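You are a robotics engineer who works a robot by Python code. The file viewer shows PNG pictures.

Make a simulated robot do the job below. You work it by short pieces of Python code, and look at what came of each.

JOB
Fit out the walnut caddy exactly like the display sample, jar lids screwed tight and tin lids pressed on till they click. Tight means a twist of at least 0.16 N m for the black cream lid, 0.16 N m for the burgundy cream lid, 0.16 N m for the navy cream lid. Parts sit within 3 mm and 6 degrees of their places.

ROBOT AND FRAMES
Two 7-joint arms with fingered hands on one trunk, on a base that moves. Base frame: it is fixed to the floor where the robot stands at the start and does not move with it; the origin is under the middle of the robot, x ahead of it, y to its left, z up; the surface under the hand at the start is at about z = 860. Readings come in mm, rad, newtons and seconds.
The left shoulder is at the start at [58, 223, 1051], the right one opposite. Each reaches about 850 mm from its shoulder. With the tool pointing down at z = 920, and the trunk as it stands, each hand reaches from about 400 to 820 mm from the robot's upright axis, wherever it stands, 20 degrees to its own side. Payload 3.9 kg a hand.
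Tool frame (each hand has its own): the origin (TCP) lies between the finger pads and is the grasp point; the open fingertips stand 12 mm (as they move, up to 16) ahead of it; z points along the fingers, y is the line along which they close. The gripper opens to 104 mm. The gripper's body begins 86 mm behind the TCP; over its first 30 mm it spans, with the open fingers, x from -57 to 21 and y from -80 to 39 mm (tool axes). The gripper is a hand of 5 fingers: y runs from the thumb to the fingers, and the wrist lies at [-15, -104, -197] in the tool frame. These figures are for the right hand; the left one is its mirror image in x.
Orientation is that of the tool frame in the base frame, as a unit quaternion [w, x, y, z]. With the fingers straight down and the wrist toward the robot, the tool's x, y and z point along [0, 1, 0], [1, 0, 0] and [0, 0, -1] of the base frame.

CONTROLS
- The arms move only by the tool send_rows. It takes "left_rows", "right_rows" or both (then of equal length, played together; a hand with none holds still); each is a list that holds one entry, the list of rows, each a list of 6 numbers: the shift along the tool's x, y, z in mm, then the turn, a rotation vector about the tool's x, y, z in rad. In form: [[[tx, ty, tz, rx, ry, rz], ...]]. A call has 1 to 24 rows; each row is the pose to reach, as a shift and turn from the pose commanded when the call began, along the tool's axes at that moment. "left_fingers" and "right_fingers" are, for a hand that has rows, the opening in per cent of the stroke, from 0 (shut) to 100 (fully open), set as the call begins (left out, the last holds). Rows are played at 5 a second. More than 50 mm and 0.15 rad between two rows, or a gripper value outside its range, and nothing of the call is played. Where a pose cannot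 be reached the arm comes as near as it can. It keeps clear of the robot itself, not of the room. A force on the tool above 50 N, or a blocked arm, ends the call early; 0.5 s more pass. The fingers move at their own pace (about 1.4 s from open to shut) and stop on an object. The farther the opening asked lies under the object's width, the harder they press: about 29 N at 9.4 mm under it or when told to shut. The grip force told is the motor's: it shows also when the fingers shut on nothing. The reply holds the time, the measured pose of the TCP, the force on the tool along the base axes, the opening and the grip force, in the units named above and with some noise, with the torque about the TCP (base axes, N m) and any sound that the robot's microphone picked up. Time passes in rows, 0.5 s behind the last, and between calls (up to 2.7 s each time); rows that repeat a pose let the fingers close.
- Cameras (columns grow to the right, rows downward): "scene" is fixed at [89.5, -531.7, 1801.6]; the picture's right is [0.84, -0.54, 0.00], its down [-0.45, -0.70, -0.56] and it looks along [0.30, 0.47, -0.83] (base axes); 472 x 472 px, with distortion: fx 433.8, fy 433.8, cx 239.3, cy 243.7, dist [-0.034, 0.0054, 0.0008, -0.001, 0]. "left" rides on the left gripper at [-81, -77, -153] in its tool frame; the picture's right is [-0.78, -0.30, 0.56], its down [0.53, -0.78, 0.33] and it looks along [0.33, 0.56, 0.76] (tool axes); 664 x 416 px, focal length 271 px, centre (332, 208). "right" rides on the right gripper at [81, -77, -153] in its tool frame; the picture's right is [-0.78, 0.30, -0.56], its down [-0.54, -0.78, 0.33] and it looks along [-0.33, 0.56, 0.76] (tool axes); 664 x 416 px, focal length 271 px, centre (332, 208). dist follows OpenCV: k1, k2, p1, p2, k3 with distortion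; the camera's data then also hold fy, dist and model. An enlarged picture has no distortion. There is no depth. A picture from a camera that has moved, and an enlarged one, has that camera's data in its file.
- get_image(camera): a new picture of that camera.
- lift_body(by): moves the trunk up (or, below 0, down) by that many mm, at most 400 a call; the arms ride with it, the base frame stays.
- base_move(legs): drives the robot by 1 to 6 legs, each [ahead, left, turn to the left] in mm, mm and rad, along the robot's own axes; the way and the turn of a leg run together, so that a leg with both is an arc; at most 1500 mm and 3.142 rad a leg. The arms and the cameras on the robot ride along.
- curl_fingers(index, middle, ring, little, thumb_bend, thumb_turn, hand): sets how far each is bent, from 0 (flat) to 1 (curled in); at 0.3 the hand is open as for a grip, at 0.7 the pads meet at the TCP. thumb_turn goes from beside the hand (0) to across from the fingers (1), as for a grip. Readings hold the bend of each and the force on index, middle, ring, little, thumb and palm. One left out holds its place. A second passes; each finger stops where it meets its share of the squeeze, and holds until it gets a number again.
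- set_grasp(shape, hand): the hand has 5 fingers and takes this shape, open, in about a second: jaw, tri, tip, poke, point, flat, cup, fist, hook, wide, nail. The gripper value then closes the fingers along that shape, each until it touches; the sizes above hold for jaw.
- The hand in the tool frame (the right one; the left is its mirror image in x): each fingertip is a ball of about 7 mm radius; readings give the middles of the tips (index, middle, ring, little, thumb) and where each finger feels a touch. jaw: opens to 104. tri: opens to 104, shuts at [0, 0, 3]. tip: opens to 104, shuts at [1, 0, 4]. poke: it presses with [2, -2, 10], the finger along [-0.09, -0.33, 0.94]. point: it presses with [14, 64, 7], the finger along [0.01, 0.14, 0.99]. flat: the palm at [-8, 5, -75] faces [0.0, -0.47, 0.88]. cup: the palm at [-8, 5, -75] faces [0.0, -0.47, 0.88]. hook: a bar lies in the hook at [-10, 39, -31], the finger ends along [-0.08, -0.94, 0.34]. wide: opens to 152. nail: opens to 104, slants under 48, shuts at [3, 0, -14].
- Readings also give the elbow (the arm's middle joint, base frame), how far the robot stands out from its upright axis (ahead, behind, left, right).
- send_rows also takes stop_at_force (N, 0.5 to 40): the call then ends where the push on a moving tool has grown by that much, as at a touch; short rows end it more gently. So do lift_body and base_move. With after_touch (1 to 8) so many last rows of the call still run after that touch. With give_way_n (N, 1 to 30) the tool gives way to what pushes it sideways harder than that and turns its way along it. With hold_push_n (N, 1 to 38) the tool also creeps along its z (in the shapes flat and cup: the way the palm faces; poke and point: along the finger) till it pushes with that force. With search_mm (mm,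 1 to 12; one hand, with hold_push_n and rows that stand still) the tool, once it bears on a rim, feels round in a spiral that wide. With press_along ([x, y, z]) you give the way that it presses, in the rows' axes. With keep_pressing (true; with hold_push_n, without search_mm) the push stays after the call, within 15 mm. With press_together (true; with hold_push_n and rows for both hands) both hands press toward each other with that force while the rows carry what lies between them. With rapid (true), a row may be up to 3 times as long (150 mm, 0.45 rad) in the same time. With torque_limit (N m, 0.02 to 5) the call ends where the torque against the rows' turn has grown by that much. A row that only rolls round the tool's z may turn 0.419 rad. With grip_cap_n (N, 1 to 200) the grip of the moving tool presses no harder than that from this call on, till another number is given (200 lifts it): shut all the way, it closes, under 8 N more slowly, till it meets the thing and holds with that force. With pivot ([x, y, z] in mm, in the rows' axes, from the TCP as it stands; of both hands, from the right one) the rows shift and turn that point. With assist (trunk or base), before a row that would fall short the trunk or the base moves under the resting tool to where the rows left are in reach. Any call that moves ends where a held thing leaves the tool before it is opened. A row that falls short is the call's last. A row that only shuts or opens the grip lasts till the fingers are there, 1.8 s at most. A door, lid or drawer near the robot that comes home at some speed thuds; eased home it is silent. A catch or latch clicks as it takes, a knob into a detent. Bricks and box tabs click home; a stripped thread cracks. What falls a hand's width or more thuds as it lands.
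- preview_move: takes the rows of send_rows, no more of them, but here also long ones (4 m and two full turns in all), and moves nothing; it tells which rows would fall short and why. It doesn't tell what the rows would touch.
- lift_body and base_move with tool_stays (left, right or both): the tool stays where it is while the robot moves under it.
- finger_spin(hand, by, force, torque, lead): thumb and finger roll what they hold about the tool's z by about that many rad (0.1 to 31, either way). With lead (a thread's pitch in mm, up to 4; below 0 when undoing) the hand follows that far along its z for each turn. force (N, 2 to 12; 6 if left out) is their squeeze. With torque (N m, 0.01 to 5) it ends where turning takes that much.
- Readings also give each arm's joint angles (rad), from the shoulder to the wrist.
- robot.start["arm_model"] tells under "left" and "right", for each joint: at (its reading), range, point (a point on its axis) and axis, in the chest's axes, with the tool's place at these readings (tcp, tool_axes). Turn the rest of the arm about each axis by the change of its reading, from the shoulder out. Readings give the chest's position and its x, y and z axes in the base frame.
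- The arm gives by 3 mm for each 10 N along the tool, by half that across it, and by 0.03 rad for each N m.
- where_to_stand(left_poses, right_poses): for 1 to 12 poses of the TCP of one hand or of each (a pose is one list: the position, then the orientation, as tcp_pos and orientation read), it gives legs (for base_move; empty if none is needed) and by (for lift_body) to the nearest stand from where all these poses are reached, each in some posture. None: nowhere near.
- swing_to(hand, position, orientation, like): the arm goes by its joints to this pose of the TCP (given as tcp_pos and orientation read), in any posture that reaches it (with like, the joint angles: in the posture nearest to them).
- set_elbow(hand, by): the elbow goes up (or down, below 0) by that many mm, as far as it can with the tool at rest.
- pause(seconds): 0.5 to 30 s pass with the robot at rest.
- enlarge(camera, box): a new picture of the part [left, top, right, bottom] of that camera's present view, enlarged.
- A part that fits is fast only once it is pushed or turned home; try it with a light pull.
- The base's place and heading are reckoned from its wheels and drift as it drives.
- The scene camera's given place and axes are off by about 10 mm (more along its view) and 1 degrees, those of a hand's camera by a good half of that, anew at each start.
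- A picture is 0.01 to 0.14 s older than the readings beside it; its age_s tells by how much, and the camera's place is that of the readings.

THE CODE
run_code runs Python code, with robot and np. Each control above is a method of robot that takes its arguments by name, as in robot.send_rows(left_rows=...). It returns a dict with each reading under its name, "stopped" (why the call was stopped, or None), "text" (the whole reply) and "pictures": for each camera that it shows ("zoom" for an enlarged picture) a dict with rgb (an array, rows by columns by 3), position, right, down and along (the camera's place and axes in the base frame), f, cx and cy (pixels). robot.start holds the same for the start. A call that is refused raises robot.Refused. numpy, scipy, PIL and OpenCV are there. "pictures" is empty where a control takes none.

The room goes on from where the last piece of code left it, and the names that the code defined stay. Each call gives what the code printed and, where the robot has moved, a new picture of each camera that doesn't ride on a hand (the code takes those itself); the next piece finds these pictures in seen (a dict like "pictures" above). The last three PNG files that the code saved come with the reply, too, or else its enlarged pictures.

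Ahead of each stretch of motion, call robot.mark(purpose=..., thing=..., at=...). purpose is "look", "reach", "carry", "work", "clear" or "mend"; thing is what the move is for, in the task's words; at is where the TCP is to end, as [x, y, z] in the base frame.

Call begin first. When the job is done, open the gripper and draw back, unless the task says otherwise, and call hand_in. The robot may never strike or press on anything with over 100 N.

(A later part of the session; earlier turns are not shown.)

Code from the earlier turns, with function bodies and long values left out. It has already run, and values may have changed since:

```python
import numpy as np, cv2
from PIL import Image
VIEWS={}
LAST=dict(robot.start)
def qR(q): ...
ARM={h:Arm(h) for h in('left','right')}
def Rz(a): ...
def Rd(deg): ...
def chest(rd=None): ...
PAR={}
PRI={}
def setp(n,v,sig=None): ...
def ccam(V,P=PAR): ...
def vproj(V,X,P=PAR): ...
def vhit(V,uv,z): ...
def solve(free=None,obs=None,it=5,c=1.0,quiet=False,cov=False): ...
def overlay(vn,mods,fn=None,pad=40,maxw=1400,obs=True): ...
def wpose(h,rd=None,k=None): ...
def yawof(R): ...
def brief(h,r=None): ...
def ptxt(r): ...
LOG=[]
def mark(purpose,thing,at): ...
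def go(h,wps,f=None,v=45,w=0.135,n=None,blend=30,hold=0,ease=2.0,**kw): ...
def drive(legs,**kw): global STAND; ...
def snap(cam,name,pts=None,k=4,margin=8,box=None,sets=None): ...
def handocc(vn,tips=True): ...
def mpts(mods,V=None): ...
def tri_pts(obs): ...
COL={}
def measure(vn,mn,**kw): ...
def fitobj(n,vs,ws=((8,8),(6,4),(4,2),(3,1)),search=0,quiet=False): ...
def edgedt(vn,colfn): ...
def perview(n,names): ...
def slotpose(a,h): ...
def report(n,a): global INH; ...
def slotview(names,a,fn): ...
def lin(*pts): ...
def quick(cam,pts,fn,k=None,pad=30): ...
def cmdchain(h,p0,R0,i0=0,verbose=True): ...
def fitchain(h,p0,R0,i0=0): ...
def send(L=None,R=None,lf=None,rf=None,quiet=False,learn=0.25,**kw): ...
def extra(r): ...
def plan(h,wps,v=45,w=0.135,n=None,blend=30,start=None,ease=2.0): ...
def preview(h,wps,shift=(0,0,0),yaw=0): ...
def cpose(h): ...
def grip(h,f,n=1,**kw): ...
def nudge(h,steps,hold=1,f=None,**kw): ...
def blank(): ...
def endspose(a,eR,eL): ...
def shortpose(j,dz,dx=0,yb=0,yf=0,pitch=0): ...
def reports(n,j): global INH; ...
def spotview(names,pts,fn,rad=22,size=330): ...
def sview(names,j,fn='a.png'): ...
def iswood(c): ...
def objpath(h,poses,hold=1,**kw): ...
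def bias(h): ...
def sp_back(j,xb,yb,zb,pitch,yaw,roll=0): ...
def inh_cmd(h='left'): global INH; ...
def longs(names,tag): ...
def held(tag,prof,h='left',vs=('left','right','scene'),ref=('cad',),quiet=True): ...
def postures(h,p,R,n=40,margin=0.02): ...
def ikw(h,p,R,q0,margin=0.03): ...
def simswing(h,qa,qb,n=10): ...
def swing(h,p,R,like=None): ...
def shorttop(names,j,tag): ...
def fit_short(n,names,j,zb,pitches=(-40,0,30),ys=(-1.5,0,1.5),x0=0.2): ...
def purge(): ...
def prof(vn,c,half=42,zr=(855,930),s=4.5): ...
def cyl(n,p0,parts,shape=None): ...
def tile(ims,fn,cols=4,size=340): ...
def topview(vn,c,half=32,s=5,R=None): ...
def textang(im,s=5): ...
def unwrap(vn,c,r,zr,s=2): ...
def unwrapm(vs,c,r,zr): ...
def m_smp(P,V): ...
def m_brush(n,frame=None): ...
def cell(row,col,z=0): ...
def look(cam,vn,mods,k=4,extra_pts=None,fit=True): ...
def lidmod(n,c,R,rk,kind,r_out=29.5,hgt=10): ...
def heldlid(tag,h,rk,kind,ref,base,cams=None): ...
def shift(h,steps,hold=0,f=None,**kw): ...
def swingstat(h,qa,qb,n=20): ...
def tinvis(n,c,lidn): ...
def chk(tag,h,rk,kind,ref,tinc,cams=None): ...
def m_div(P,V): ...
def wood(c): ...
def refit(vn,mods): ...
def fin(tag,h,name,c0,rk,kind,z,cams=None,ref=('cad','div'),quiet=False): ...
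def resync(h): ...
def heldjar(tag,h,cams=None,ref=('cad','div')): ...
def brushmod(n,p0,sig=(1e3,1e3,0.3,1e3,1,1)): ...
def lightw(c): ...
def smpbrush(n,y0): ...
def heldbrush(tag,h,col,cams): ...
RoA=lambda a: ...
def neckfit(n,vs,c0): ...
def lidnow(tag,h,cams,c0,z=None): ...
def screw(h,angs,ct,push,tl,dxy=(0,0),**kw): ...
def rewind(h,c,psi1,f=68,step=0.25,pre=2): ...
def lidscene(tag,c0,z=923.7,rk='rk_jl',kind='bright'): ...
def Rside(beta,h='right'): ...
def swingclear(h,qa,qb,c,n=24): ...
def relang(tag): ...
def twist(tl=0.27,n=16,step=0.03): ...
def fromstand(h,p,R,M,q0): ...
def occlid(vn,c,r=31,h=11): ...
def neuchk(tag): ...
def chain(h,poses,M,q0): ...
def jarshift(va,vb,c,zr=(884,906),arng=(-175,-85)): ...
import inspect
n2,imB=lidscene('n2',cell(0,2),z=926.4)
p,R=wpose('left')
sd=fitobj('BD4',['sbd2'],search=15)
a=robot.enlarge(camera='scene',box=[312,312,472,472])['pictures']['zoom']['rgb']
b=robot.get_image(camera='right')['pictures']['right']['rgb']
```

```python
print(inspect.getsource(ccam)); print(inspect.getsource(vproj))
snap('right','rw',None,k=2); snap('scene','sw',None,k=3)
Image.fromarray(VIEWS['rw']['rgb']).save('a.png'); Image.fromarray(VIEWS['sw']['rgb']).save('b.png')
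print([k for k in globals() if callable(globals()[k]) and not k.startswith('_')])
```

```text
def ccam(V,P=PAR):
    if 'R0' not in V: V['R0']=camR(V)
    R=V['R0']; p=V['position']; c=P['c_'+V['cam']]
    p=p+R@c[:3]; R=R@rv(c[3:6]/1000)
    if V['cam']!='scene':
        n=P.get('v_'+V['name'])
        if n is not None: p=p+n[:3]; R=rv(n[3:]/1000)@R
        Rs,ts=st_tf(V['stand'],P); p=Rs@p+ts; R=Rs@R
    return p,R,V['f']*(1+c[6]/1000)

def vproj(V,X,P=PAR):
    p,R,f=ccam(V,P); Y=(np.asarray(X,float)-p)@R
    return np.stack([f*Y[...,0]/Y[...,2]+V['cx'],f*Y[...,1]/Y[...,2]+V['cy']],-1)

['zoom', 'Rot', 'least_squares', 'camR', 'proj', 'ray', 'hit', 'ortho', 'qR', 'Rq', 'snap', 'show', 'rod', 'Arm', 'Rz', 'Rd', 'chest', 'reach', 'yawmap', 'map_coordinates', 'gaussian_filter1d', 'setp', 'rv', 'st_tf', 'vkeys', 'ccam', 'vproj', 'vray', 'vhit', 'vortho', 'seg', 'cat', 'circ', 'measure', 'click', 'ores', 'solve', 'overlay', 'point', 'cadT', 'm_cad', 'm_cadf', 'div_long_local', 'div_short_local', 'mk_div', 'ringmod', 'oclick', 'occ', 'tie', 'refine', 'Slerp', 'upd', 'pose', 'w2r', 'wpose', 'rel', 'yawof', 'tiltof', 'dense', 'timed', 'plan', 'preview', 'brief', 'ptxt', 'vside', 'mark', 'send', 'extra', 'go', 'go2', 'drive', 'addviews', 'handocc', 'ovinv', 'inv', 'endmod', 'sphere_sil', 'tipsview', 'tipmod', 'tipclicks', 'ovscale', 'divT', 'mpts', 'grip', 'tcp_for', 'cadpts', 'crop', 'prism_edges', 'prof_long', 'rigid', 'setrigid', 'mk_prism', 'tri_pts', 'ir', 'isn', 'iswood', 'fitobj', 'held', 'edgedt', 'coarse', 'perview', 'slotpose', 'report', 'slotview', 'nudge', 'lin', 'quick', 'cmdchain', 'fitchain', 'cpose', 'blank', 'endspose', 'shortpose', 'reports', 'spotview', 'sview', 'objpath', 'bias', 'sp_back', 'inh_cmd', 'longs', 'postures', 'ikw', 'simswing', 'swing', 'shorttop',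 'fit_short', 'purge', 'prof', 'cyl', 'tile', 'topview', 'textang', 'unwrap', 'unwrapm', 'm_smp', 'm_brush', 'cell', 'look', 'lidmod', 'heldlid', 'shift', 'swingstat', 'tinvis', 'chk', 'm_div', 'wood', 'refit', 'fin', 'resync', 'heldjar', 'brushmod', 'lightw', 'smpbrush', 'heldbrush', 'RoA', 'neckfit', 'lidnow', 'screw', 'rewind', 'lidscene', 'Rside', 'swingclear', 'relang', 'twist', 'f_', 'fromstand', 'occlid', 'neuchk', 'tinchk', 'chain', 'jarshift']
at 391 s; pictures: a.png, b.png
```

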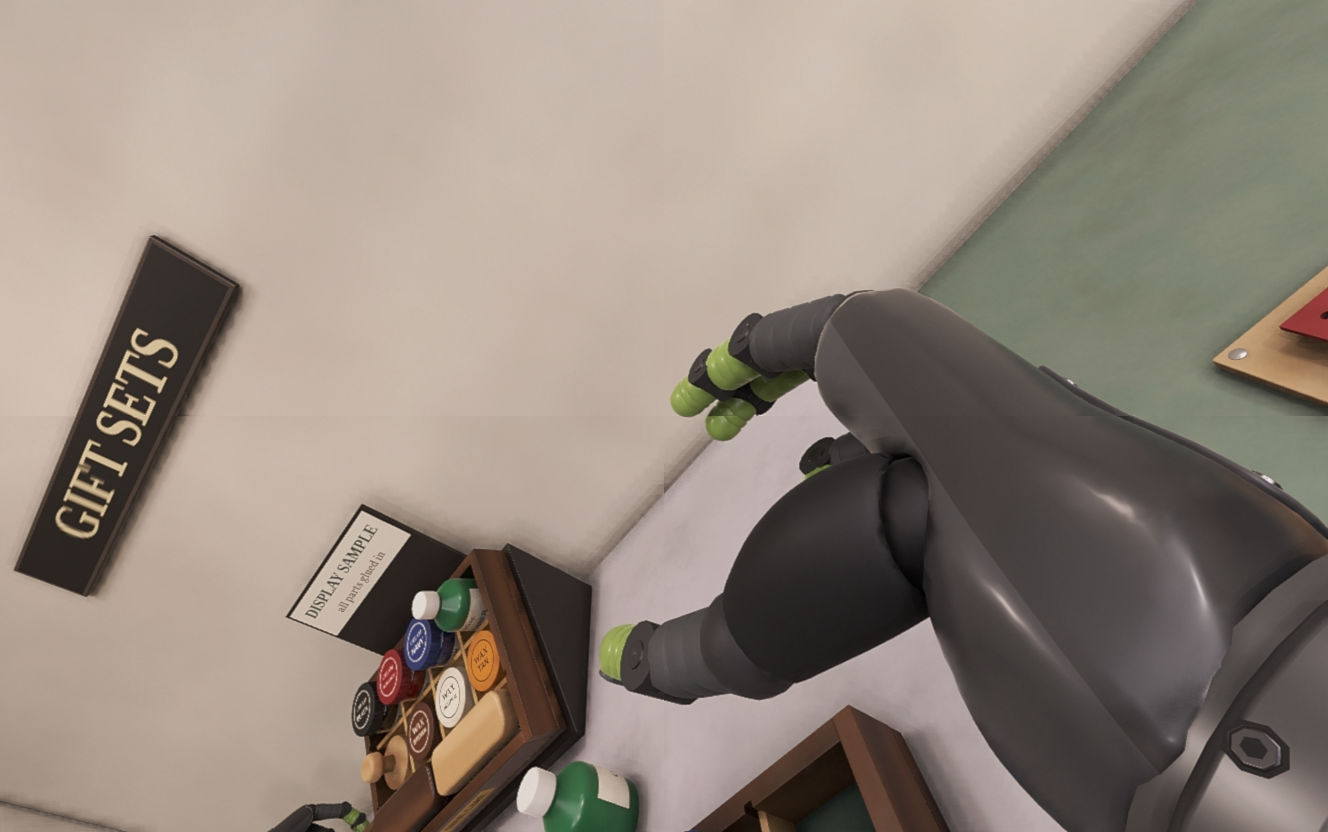

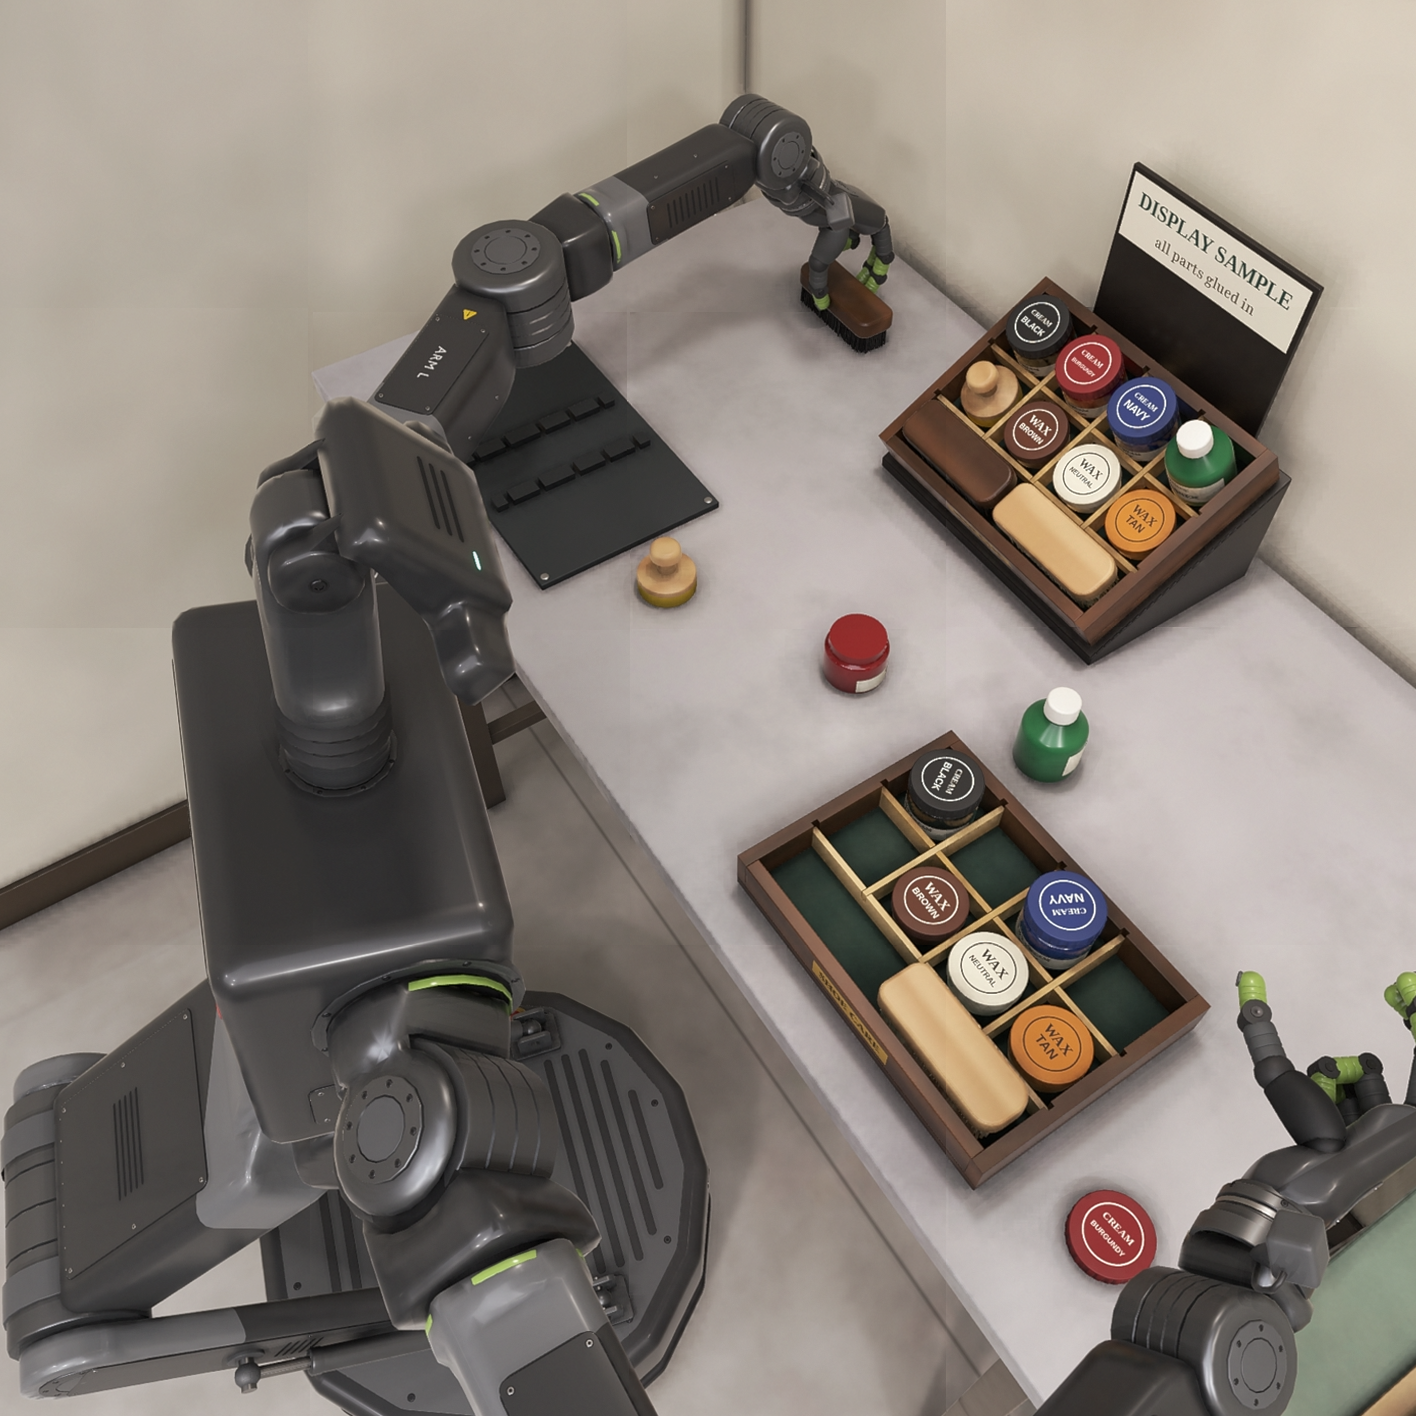

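```python
V=VIEWS['rw']
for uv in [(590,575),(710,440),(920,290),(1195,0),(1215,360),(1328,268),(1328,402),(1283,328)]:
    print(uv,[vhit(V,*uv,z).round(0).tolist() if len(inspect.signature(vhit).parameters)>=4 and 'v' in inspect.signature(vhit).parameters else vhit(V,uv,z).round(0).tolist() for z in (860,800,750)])
V=VIEWS['sw']
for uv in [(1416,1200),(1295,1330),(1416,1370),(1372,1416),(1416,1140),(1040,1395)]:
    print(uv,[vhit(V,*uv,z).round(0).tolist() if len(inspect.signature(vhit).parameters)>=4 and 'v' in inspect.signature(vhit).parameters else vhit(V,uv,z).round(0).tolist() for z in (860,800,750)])
print([ (k,v['stand'],v['cam'],np.round(v['position']).tolist()) for k,v in VIEWS.items() if v['cam']=='right'])
Image.fromarray(robot.start['pictures']['right']['rgb']).save('a.png'); Image.fromarray(robot.start['pictures']['left']['rgb']).save('b.png')
```

```text
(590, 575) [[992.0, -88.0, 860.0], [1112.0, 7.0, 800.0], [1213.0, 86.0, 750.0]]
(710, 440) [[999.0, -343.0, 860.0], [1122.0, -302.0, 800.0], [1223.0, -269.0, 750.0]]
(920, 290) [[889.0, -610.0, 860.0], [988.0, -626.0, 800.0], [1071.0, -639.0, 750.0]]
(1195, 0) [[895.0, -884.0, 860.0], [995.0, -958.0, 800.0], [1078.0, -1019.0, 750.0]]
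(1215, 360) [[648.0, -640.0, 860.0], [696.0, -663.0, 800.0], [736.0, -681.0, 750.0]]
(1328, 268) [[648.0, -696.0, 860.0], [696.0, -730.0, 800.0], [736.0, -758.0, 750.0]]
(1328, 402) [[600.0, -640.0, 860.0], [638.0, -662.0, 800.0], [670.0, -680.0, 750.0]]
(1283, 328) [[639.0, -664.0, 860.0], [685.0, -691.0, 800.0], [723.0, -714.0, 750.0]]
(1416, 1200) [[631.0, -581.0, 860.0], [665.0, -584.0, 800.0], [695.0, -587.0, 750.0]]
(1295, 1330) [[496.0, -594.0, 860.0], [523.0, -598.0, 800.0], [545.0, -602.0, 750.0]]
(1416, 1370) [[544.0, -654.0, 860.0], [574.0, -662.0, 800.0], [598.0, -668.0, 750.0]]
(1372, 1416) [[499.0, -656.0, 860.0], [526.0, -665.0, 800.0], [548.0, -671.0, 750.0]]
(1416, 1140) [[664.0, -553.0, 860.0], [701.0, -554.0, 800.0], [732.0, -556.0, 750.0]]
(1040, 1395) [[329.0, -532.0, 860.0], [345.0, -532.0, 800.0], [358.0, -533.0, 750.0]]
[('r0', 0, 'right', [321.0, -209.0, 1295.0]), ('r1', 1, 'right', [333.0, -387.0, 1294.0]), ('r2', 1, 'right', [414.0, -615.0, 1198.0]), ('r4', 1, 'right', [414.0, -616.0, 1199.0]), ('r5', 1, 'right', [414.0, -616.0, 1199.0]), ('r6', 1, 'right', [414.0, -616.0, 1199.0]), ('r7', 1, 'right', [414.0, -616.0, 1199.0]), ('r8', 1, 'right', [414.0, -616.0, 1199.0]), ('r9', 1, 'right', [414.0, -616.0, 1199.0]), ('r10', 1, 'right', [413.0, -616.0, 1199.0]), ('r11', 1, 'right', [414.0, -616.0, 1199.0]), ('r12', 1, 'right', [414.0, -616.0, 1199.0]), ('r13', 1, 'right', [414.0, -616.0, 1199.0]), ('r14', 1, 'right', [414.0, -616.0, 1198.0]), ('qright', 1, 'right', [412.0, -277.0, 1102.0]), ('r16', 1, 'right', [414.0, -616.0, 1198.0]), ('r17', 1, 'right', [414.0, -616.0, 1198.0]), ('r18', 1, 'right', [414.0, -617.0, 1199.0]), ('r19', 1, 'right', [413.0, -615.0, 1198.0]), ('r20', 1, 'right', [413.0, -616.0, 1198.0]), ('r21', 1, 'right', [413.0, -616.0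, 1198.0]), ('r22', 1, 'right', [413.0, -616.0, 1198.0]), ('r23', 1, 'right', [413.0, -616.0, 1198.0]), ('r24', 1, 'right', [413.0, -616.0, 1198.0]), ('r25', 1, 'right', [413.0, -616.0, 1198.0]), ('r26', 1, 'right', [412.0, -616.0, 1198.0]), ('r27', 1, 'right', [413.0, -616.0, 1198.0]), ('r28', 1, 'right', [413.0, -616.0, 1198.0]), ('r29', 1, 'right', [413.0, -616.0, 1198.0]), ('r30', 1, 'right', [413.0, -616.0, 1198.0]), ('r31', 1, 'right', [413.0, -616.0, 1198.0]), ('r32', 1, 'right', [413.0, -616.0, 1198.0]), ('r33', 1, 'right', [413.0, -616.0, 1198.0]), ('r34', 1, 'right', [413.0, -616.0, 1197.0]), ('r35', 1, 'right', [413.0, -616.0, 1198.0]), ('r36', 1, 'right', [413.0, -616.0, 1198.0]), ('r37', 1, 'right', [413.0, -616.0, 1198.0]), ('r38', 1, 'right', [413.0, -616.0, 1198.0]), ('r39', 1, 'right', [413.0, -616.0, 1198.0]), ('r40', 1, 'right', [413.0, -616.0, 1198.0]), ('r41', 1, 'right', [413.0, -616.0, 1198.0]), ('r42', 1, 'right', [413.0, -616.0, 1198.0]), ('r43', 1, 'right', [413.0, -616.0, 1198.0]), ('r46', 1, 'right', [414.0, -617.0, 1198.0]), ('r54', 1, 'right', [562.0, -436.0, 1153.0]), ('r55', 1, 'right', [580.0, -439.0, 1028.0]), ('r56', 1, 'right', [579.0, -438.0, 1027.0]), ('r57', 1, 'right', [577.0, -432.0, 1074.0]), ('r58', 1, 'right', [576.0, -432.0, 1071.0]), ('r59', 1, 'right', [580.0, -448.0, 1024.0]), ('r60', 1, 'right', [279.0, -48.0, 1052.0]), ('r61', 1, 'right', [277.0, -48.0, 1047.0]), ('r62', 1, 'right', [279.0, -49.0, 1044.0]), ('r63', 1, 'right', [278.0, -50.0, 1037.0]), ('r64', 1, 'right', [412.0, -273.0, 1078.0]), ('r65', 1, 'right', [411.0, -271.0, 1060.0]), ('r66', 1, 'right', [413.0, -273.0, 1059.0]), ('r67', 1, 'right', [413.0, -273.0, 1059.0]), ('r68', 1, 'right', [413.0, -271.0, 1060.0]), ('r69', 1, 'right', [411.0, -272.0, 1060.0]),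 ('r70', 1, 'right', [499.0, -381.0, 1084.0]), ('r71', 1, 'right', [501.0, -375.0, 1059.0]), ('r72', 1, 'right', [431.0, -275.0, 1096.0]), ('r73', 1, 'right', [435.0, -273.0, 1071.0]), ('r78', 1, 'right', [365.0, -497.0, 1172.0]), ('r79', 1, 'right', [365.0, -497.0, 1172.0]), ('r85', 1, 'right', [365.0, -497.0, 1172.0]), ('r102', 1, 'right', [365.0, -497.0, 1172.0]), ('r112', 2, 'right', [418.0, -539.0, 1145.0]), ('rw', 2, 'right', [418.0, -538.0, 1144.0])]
at 391 s; pictures: a.png, b.png
```

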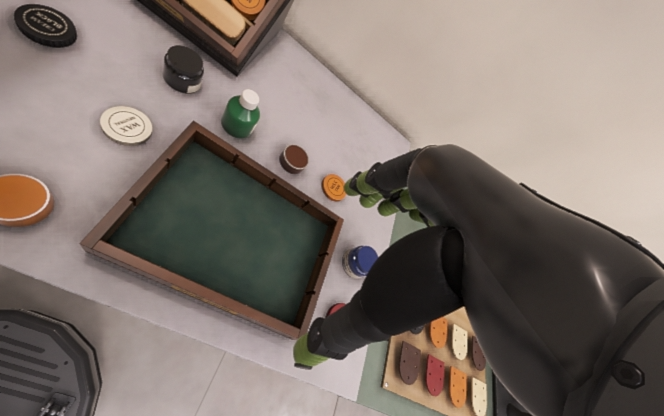

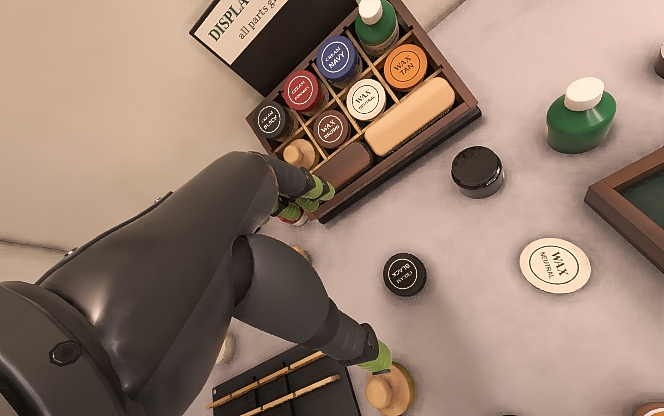

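```python
p,R=wpose('left')
wps=[(p+[0,0,60],Rd(0)),([805,400,1000],Rd(-1)),([655,230,1015],Rd(-2)),([490,10,1000],Rd(-3.8))]
print(ptxt(preview('left',wps)))
F=(30,-220,-10)
q0=LAST['left_joint angles']
c,Rc=chest(); q=np.array(q0)
for pp,RR in plan('left',wps): q,e=ARM['left'].ik(Rc.T@(pp-c),Rc.T@RR,q,margin=0.03,it=100)
print(q.round(2),e,ARM['left'].lim.round(2).tolist())
c20=cell(2,0); c02=cell(0,2); c01=cell(0,1); c10=cell(1,0); c03=cell(0,3)
chain('left',[('above',[c20[0],c20[1],960],0.8),('brush',[c20[0],c20[1],914],0.8),('up',[470,-240,990],35),('navy',[c02[0],c02[1],925],70),('n2',[c02[0],c02[1],925],-10),('n3',[c02[0],c02[1],925],-90),('n4',[c02[0],c02[1],925],-160),('vise',[560,-330,1050],-150)],F,q)
```

```text
every row is in reach
[ 2.31  0.74 -1.62  2.36  1.5  -1.65  1.77] 0.0006988301668201505 [[-1.15, 2.97], [-0.4, 2.57], [-2.57, 2.57], [0.03, 2.51], [-2.86, 2.86], [-2.01, 2.01], [-3.0, 3.0]]
(30, -220, -10)
   above [2.3, 0.6, -1.7, 2.4, 1.4, -1.6, 2.0]
   brush [2.2, 0.6, -1.8, 2.4, 1.3, -1.6, 2.1]
   up [2.3, 0.3, -1.7, 1.9, 1.6, -1.9, 2.3]
   navy [2.1, -0.0, -1.9, 1.3, 1.7, -2.0, 2.6]
   n2 [2.1, 0.4, -1.8, 1.9, 1.2, -1.3, 1.6]
   n3 [1.9, 0.5, -1.6, 1.6, 2.0, -1.0, -0.4]
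   n4 [1.8, 0.1, -1.5, 0.9, 2.2, -1.8, -1.7]
   vise [2.1, -0.2, -2.0, 0.3, 2.8, -2.0, -1.8] !0.011
at 391 s; pictures: scene
```

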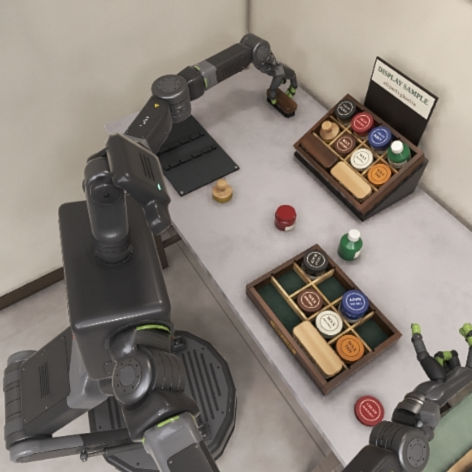

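```python
for i,(a,kw,r) in enumerate(LOG):
    if 'right_rows' in a and r['time']>250:
        print(i,r['time'],r['robot x, y, heading'],'R',r['right_tcp_pos'],np.round(r['right_joint angles'],2).tolist(),r['right_elbow'],a.get('right_fingers'),kw,r['right_gripper_width'],r['right_finger_force'],'L',r['left_tcp_pos'],np.round(r['left_joint angles'],2).tolist(),len(a['right_rows'][0]))
    if 'torque_limit' in kw: print('   T',i,r['time'],r['left_tcp_pos'],round(yawof(qR(r['left_orientation'])),1),kw,r['left_ft_torque'],r['right_ft_torque'],r['stopped'],r['left_finger_force'])
```

```text
T 109 259.5 [542.5, -155.7, 923.3] -121.4 {'hold_push_n': 7, 'torque_limit': 0.14} [-0.16, 0.06, 0.03] [0.0, -0.02, 0.02] None 15.7
   T 112 270.4 [543.9, -153.6, 920.9] -66.0 {'hold_push_n': 12, 'torque_limit': 0.12} [-0.02, 0.02, 0.09] [0.0, -0.02, -0.01] None 20.3
   T 113 275.7 [543.5, -156.4, 917.4] -86.1 {'hold_push_n': 24, 'torque_limit': 0.17} [0.02, -0.04, 0.05] [-0.02, 0.01, 0.02] stopped in row 17 (left hand): the torque grew by the amount asked; the commanded pose is now the measured one 19.9
   T 116 281.7 [544.6, -157.7, 915.4] -79.7 {'hold_push_n': 34, 'torque_limit': 0.33} [0.41, 0.22, 0.34] [0.02, -0.01, 0.02] None 29.8
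126 301.7 [11.2, -181.3, -0.0] R [537.2, -169.9, 1014.7] [2.3, 0.49, -2.4, 2.23, 2.86, 1.08, 0.81] [322.1, -540.1, 1205.4] 72.0 {} 74.6 0.1 L [541.0, -164.8, 1046.3] [1.95, 0.34, -1.31, 1.17, 2.11, -1.5, -0.76] 8
127 303.1 [11.2, -181.3, -0.0] R [537.0, -167.2, 1013.9] [2.32, 0.47, -2.42, 2.23, 2.87, 1.08, 0.83] [322.9, -537.2, 1211.5] 0.0 {'grip_cap_n': 20} 56.7 10.0 L [540.6, -164.9, 1046.6] [1.95, 0.34, -1.3, 1.18, 2.11, -1.5, -0.76] 5
128 304.1 [11.2, -181.3, -0.0] R [537.0, -167.0, 1013.8] [2.32, 0.47, -2.42, 2.23, 2.87, 1.08, 0.83] [322.9, -537.2, 1211.5] 0.0 {} 49.1 20.2 L [540.6, -165.1, 1046.6] [1.95, 0.34, -1.3, 1.18, 2.11, -1.5, -0.76] 3
   T 129 308.1 [539.9, -165.2, 1047.2] -110.7 {'torque_limit': 0.27} [-0.02, 0.01, 0.21] [-0.02, -0.01, -0.23] stopped in row 9 (left hand): the torque grew by the amount asked; the commanded pose is now the measured one 22.1
130 309.6 [11.2, -181.3, -0.0] R [536.8, -167.4, 1013.7] [2.33, 0.46, -2.42, 2.23, 2.88, 1.09, 0.83] [323.9, -533.4, 1209.5] 72.0 {} 76.9 0.0 L [540.4, -165.1, 1047.7] [1.93, 0.26, -1.26, 1.03, 2.14, -1.65, -1.0] 1
131 313.3 [11.2, -181.3, -0.0] R [588.4, -481.0, 1061.9] [2.27, 1.4, -2.21, 1.82, 0.63, 0.22, 2.56] [133.3, -719.8, 1084.1] None {} 76.8 0.1 L [540.2, -165.5, 1047.6] [1.93, 0.27, -1.27, 1.03, 2.15, -1.64, -1.01] 10
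   T 159 382.7 [545.9, -292.1, 922.0] -139.8 {'hold_push_n': 7, 'torque_limit': 0.14} [-0.04, 0.1, 0.03] [-0.01, 0.02, 0.03] None 13.0
at 391 s; pictures: none, as the robot has not moved
```

```python
mark('carry','dark brush',[409.7,-193.7,914.5])
r=grip('left',0,1,quiet=False)
if r['left_finger_force']<13.5 or sum(r['left_finger forces'])<20: r=grip('left',0,1)
p,R=wpose('left'); print(p)
```

```text
| left_touch: [[-8.8, 20.7, 3.9], [9.5, 21.4, 3.7], -, -, [-0.2, -24.9, 3.3]]
left t=391.7 p=[860.22 413.52 899.9 ] yaw=-0.12 tilt=[-4.2  1.4] F=[1.1, 0.8, 0.3] M=[0.04, 0.02, 0.02] w=39.7 gf=13.9 ff=[6.7, 6.0, 0.0, 0.1, 12.6, 0.0] q=[1.83, 0.96, -1.64, 0.59, 1.68, -0.99, -0.13]
   rows 1 meas-cmd [ 3.06  0.98 -2.1 ] [-4.2  1.4 -8.8]
[860.223 413.516 899.9  ]
at 392 s; pictures: scene
```

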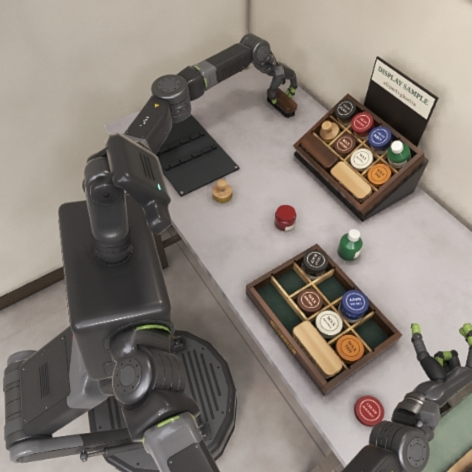

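```python
snap('left','lbd3',mpts(['BD']),k=4); handocc('lbd3')
brushmod('BD5',PAR['BD3'].copy()); sd=fitobj('BD5',['lbd3'],search=15)
snap('scene','sbd3',mpts(['BD']),k=6); brushmod('BD6',PAR['BD'].copy()); sd=fitobj('BD6',['sbd3'],search=15)
p,R=wpose('left'); B=PAR['BD5']; print(B.round(2),PAR['BD6'].round(2))
INH=(R.T@(B[:3]-p),R.T@Rz(B[3]/1000)); print(INH[0])
wps=[(p+[0,0,60],Rd(0)),([805,400,1000],Rd(-1)),([655,230,1012],Rd(-2)),([478,-20,995],Rd(-3.8))]
print(ptxt(preview('left',wps)))
r=go('left',wps,v=46,learn=0)
```

```text
lbd3/BD5 n22 m0.19
sbd3/BD6 n53 m0.40
[858.59 414.51 860.83  -1.45  -0.47  -0.22] [857.91 412.55 860.34  -2.7   -0.23  -0.27]
[ 1.157 -1.578 39.068]
every row is in reach
  | left_touch: [[-9.2, 21.7, 4.6], [9.6, 21.8, 4.2], -, -, [-0.1, -23.7, 2.6]]
left t=396.1 p=[477.89 -18.33 993.8 ] yaw=-3.93 tilt=[-0.1 -2.8] F=[-0.8, 0.0, -0.1] M=[0.01, -0.06, 0.02] w=39.6 gf=14.6 ff=[6.8, 6.2, 0.1, 0.0, 13.0, 0.1] q=[2.35, 0.64, -1.64, 2.34, 1.52, -1.63, 1.86]
   rows 17 meas-cmd [-0.12  1.67 -1.2 ] [-0.1 -2.8 -2.3]
at 396 s; pictures: scene, 2784_zoom.png, 2785_zoom.png, 2787_zoom.png
```

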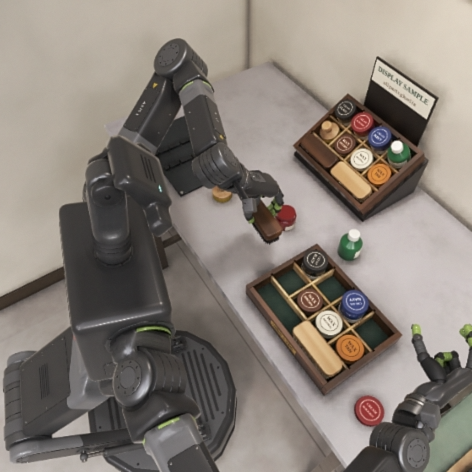

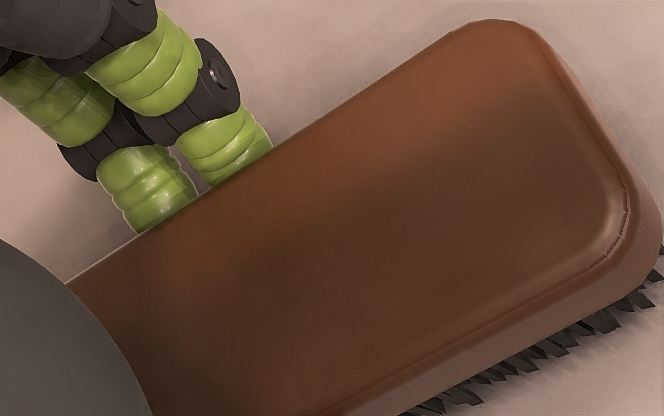

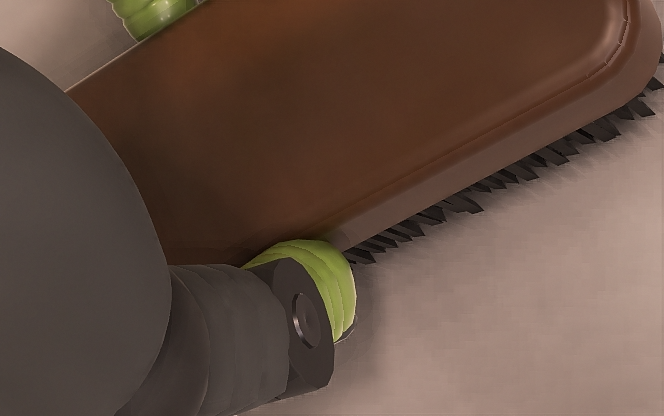

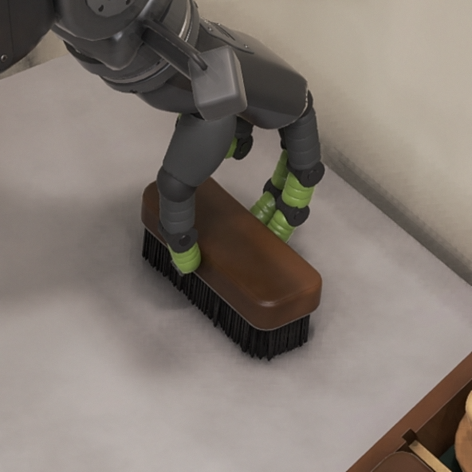

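```python
x0,y0,h0=LAST['robot x, y, heading']; d=np.array([30-x0,-220-y0,0]); tn=np.radians(-10)-h0
leg=Rz(-h0-tn/2)@d; print(leg,tn)
r=drive([[float(leg[0]),float(leg[1]),float(tn)]])
resync('left'); resync('right'); brief('left'); brief('right')
```

```text
[ -10.7   -207.139    0.   ] 0.08046707480056706
  | left_touch: [[-8.9, 22.3, 4.5], [9.3, 20.4, 3.8], -, -, [-0.2, -24.8, 3.4]]
None [31.0, -222.8, -0.17] [44.1, -225.8, 1064.4]
left t=398.5 p=[ 420.79 -187.03  993.2 ] yaw=0.93 tilt=[-1.4 -1.4] F=[-0.5, -0.3, -0.7] M=[-0.02, -0.01, -0.01] w=38.1 gf=14.2 ff=[6.6, 6.6, 0.0, 0.0, 13.2, 0.0] q=[2.35, 0.64, -1.64, 2.34, 1.52, -1.63, 1.86]
right t=398.5 p=[ 544.65 -621.97 1060.8 ] yaw=-30.88 tilt=[1346.5 -799.6] F=[-0.1, 0.8, -0.7] M=[-0.01, 0.01, 0.0] w=76.8 gf=0.1 ff=[0.0, 0.1, 0.0, 0.0, 0.0, 0.0] q=[2.3, 1.39, -2.25, 1.81, 0.68, 0.22, 2.52]
at 399 s; pictures: scene
```

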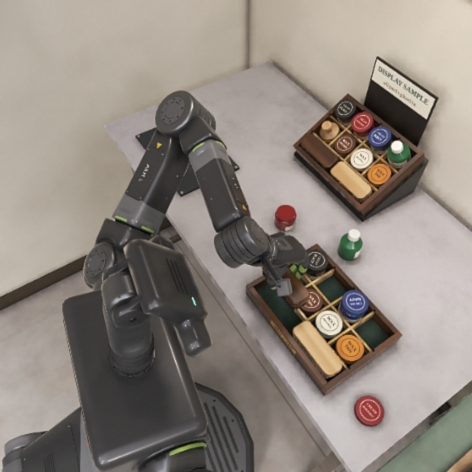

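```python
purge()
snap('left','l140',None,k=4); handocc('l140')
snap('right','r140',None,k=4); handocc('r140')
Image.fromarray(cv2.resize(VIEWS['l140']['rgb'],None,fx=0.5,fy=0.5,interpolation=cv2.INTER_AREA)).save('a.png')
Image.fromarray(cv2.resize(VIEWS['r140']['rgb'],None,fx=0.5,fy=0.5,interpolation=cv2.INTER_AREA)).save('b.png')
```

```text
at 399 s; pictures: a.png, b.png
```

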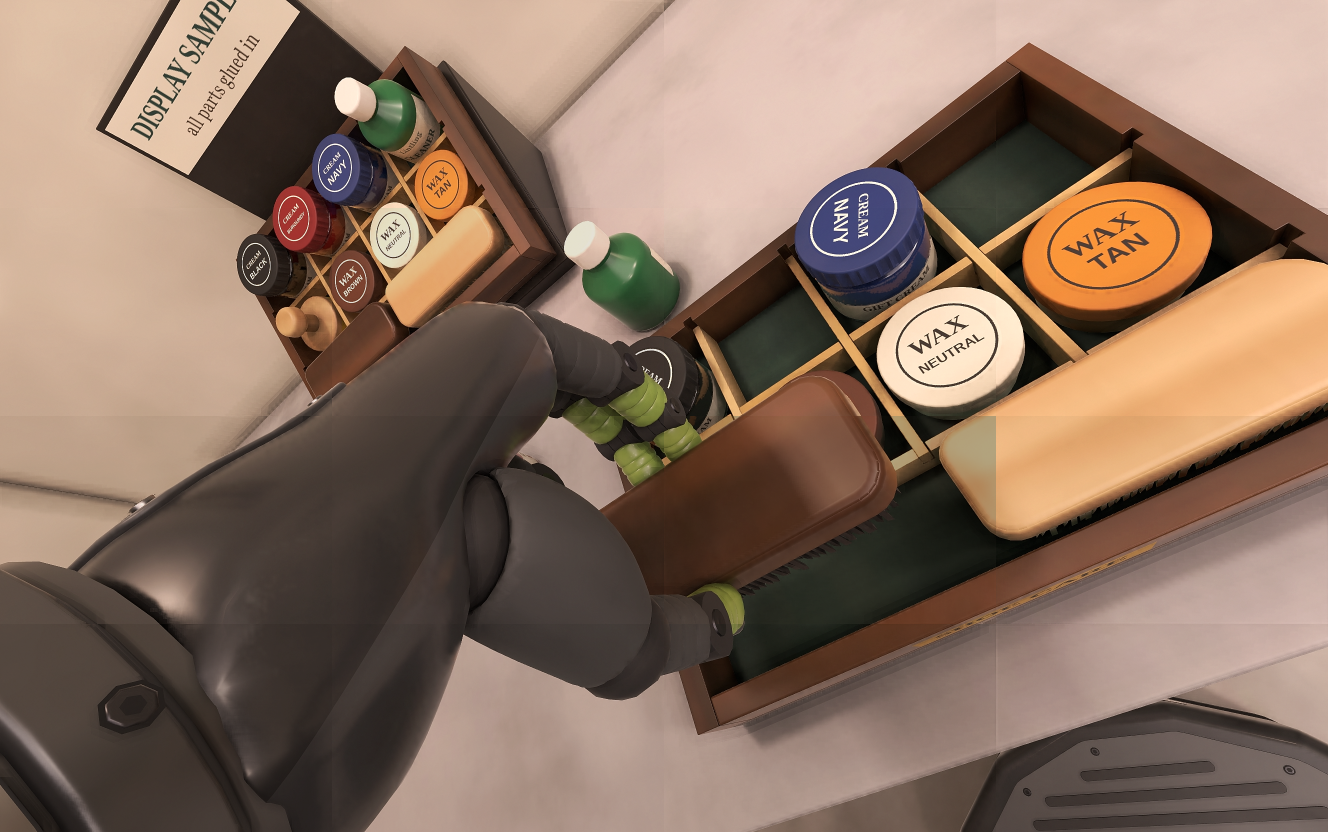

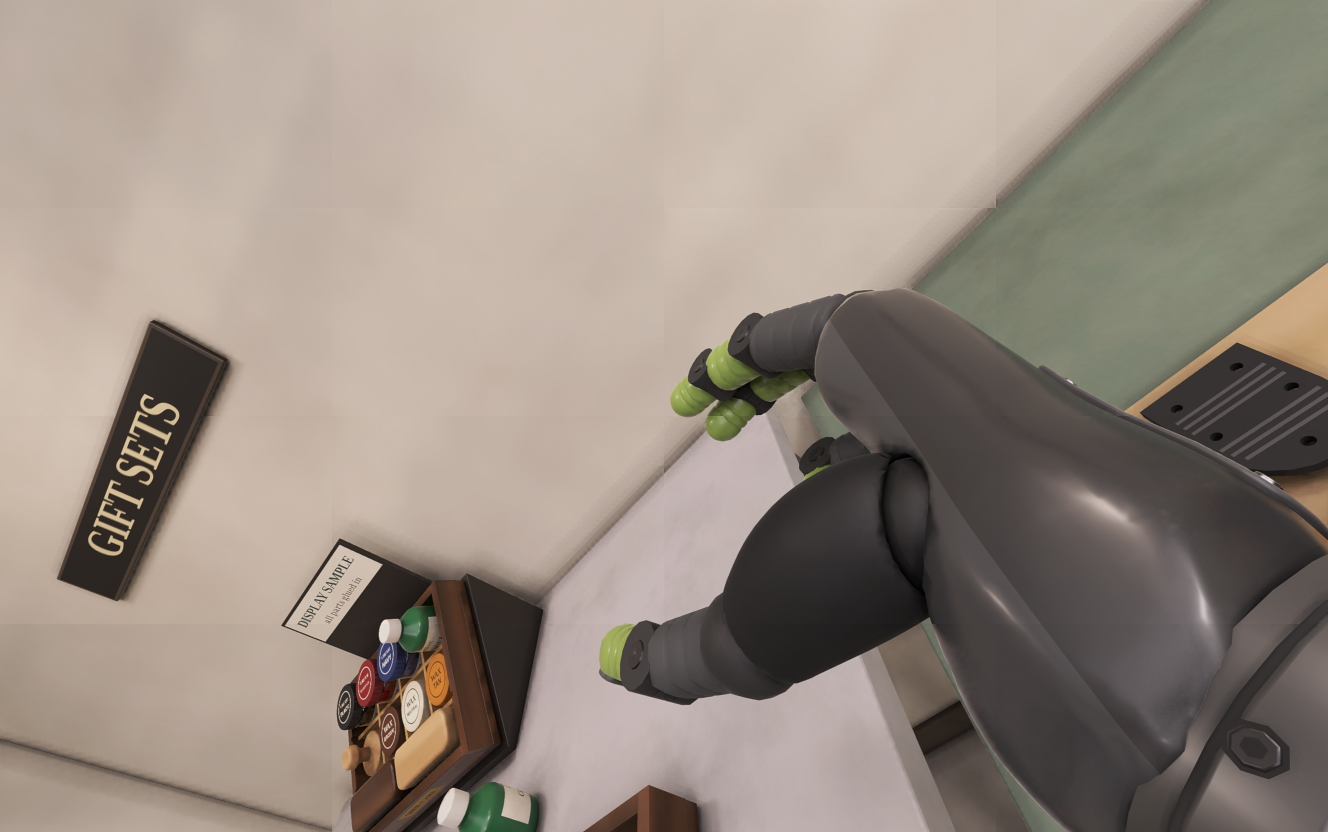

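```python
pr=[('l140',m) for m in ['cad','smp','Bot','div']]+[('r140',m) for m in ['smp','Bot']]
for v,m in pr: measure(v,m,w=6,search=45)
solve(free=['st3'],obs=pr,it=6,c=6); print(PAR['st3'])
for w,c in((10,5),(6,3),(4,2),(3,1)):
    for v,m in pr: measure(v,m,w=w)
    sd=solve(free=['st3','v_l140','v_r140'],obs=pr,it=5,c=c,quiet=w>3); print(PAR['st3'].round(2),PAR['v_l140'].round(2),PAR['v_r140'].round(2))
print(sd, PRI['v_l140'])
Image.fromarray(cv2.resize(np.array(overlay('l140',['cad','smp','Bot','div'],pad=50)),None,fx=0.7,fy=0.7,interpolation=cv2.INTER_AREA)).save('a.png')
```

```text
l140/cad n146 m0.66; l140/smp n171 m1.28; l140/Bot n88 m0.76; l140/div n121 m1.31; r140/smp n195 m4.46; r140/Bot n62 m4.70
[ 0.864 -2.774 -3.106]
[ 0.03 -2.95 -4.18] [ 0.71  0.1  -0.14  0.12 -1.58  0.62] [-0.71 -0.1  -1.69 -1.29 -1.51  0.66]
[ 0.18 -3.09 -3.37] [ 0.49  0.19  0.04  0.8  -1.02 -0.06] [-0.49 -0.19 -1.31 -1.17  0.31  0.98]
[ 0.32 -2.77 -3.36] [ 0.37 -0.1   0.08  0.75 -0.91 -0.06] [-0.37  0.1  -1.34 -0.62  1.54  0.7 ]
l140/cad n146 m0.28; l140/smp n155 m0.30; l140/Bot n87 m0.78; l140/div n116 m1.36; r140/smp n172 m0.37; r140/Bot n64 m0.77
[ 0.39 -2.63 -3.22] [ 0.26 -0.18  0.09  0.76 -0.85 -0.34] [-0.26  0.18 -0.99 -1.17  1.73  0.77]
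{'st3': array([0.478, 0.426, 0.733]), 'v_l140': array([0.406, 0.415, 0.098, 0.285, 0.333, 0.732]), 'v_r140': array([0.407, 0.416, 0.33 , 0.417, 0.547, 0.672])} (array([0., 0., 0., 0., 0., 0.]), array([0.5, 0.5, 0.5, 1. , 1. , 1. ]))
at 399 s; pictures: a.png
```

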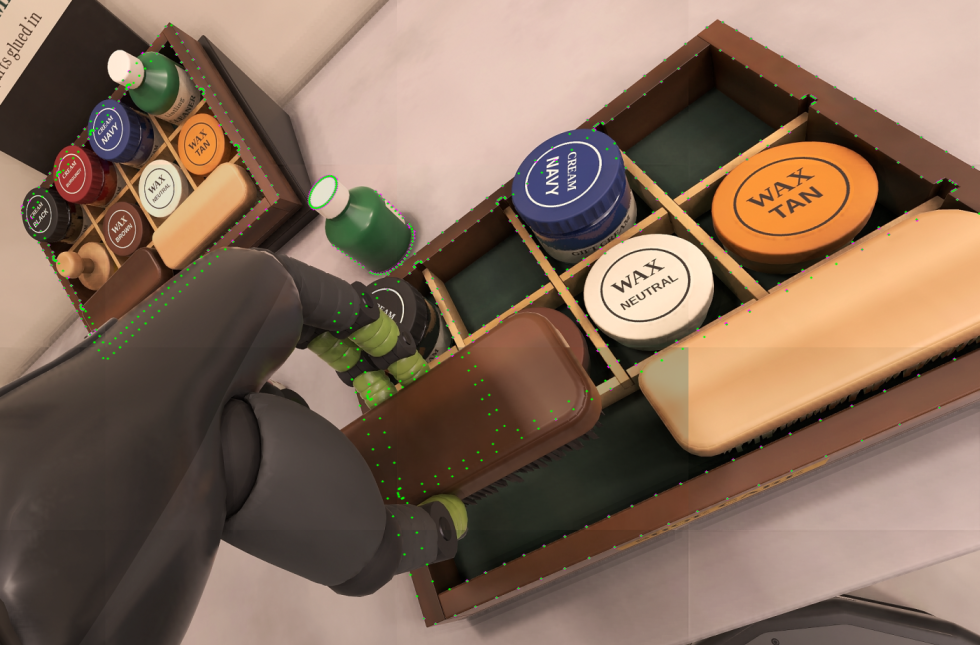

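```python
print(PRI['brg'])
old=PAR['brg'].copy()
setp('brg',[64.8,22.8,12.5,23.4,42.7,3.3],[2,1,4,1,1,1.5])
brushmod('BDa',[858.4,413,860.3,3,0,0]); brushmod('FBL2',PAR['FBL'].copy()); COL['FBL2']=lightw
snap('scene','s140',np.r_[mpts(['FBL2']),mpts(['cad'])],k=6)
pr=[('lbd','BDa'),('sbd','BDa'),('l140','FBL2'),('s140','FBL2')]
for w,c in((14,8),(10,5),(6,3),(4,2),(3,1)):
    for v,m in pr: measure(v,m,w=w)
    sd=solve(free=['brg','BDa','FBL2','v_lbd'],obs=pr,it=5,c=c,quiet=w>3)
print(PAR['brg'].round(2),sd['brg'].round(2),PAR['BDa'].round(2),PAR['FBL2'].round(2),PAR['v_lbd'].round(2))
tile([overlay(v,[m],pad=80) for v,m in pr],'a.png',cols=2,size=750)
```

```text
(array([63., 23., 14., 24., 42.,  3.]), array([4. , 3. , 5. , 5. , 4. , 1.5]))
Traceback (most recent call last):
  File "code238", line 8, in <module>
    for v,m in pr: measure(v,m,w=w)
                   ~~~~~~~^^^^^^^^^
  File "code32", line 6, in measure
    n=_measure(vn,mn,**kw)
  File "code20", line 5, in measure
    H,W=V['mask'].shape; p,R,f=ccam(V); mg=w+8; ok=(uv[:,0]>mg)&(uv[:,0]<W-mg)&(uv[:,1]>mg)&(uv[:,1]<H-mg)&((X-p)@R[:,2]>0)&np.isfinite(uv).all(1)
        ~^^^^^^^^
KeyError: 'mask'
at 399 s; pictures: 2834_zoom.png, 2835_zoom.png, 2836_zoom.png
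```

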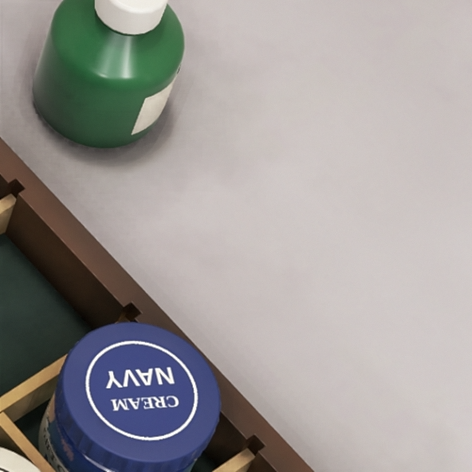

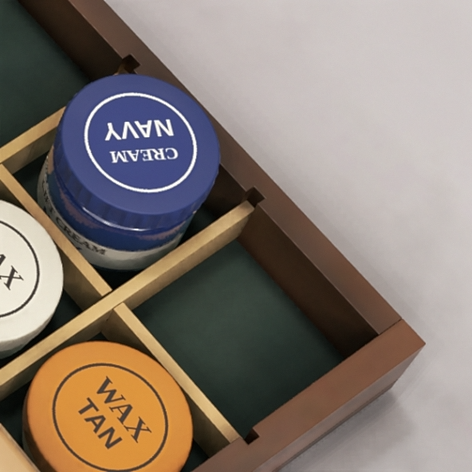

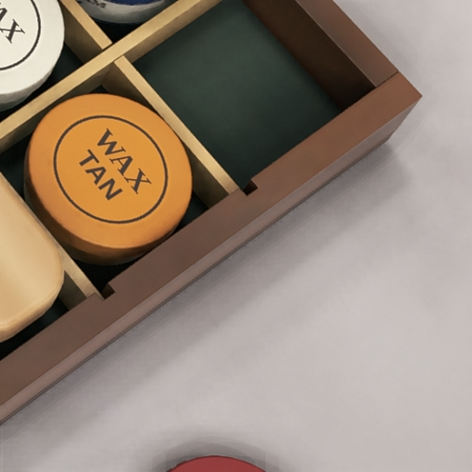

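```python
PAR['brg']=old.copy()
src=inspect.getsource(brushmod).replace("def brushmod(n,p0,sig=(1e3,1e3,0.3,1e3,1,1)):","def brushmod(n,p0,sig=(1e3,1e3,0.3,1e3,1,1),gk='brg'):").replace("P['brg']","P[gk]").replace("[n,'brg']","[n,gk]")
exec(src,globals())
p,R=wpose('left'); c=p+R@INH[0]; Ro=R@INH[1]; yw=np.arctan2(Ro[1,0],Ro[0,0])*1000
setp('brgd',[64.8,22.8,12.5,23.4,42.7,3.3],[2,1,4,0.5,0.5,1.5])
brushmod('HBd',np.r_[c,yw,0,0],sig=(1e3,1e3,0.7,1e3,30,10),gk='brgd')
snap('scene','s141',np.r_[mpts(['FBL2']),mpts(['HBd'])],k=6)
pr=[('l140','HBd'),('s141','HBd')]
for w,c_ in((14,8),(10,5),(6,3),(4,2),(3,1)):
    for v,m in pr: measure(v,m,w=w)
    sd=solve(free=['brgd','HBd'],obs=pr,it=5,c=c_,quiet=w>3)
print(c,PAR['brgd'].round(2),sd['brgd'].round(2),PAR['HBd'].round(2),sd['HBd'].round(2))
sd=fitobj('FBL2',['l140','s141'],search=10); print(PAR['FBL2'].round(2),cell(2,1))
tile([overlay(v,[m],pad=80) for v,m in pr+[('l140','FBL2'),('s141','FBL2')]],'a.png',cols=2,size=750)
```

```text
l140/HBd n27 m0.19; s141/HBd n40 m0.42
[ 419.352 -185.797  954.128] [65.46 22.88 11.59 23.39 42.66  3.91] [0.25 0.18 0.22 0.47 0.47 0.65] [ 420.28 -186.65  954.04   21.11   -1.66   -1.73] [0.39 0.21 0.5  4.24 9.01 9.53]
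l140/FBL2 n42 m1.25; s141/FBL2 n48 m1.20
[ 412.95 -327.87  874.21   18.29    0.01    0.07] [ 411.707 -327.638  903.823]
at 399 s; pictures: a.png
```

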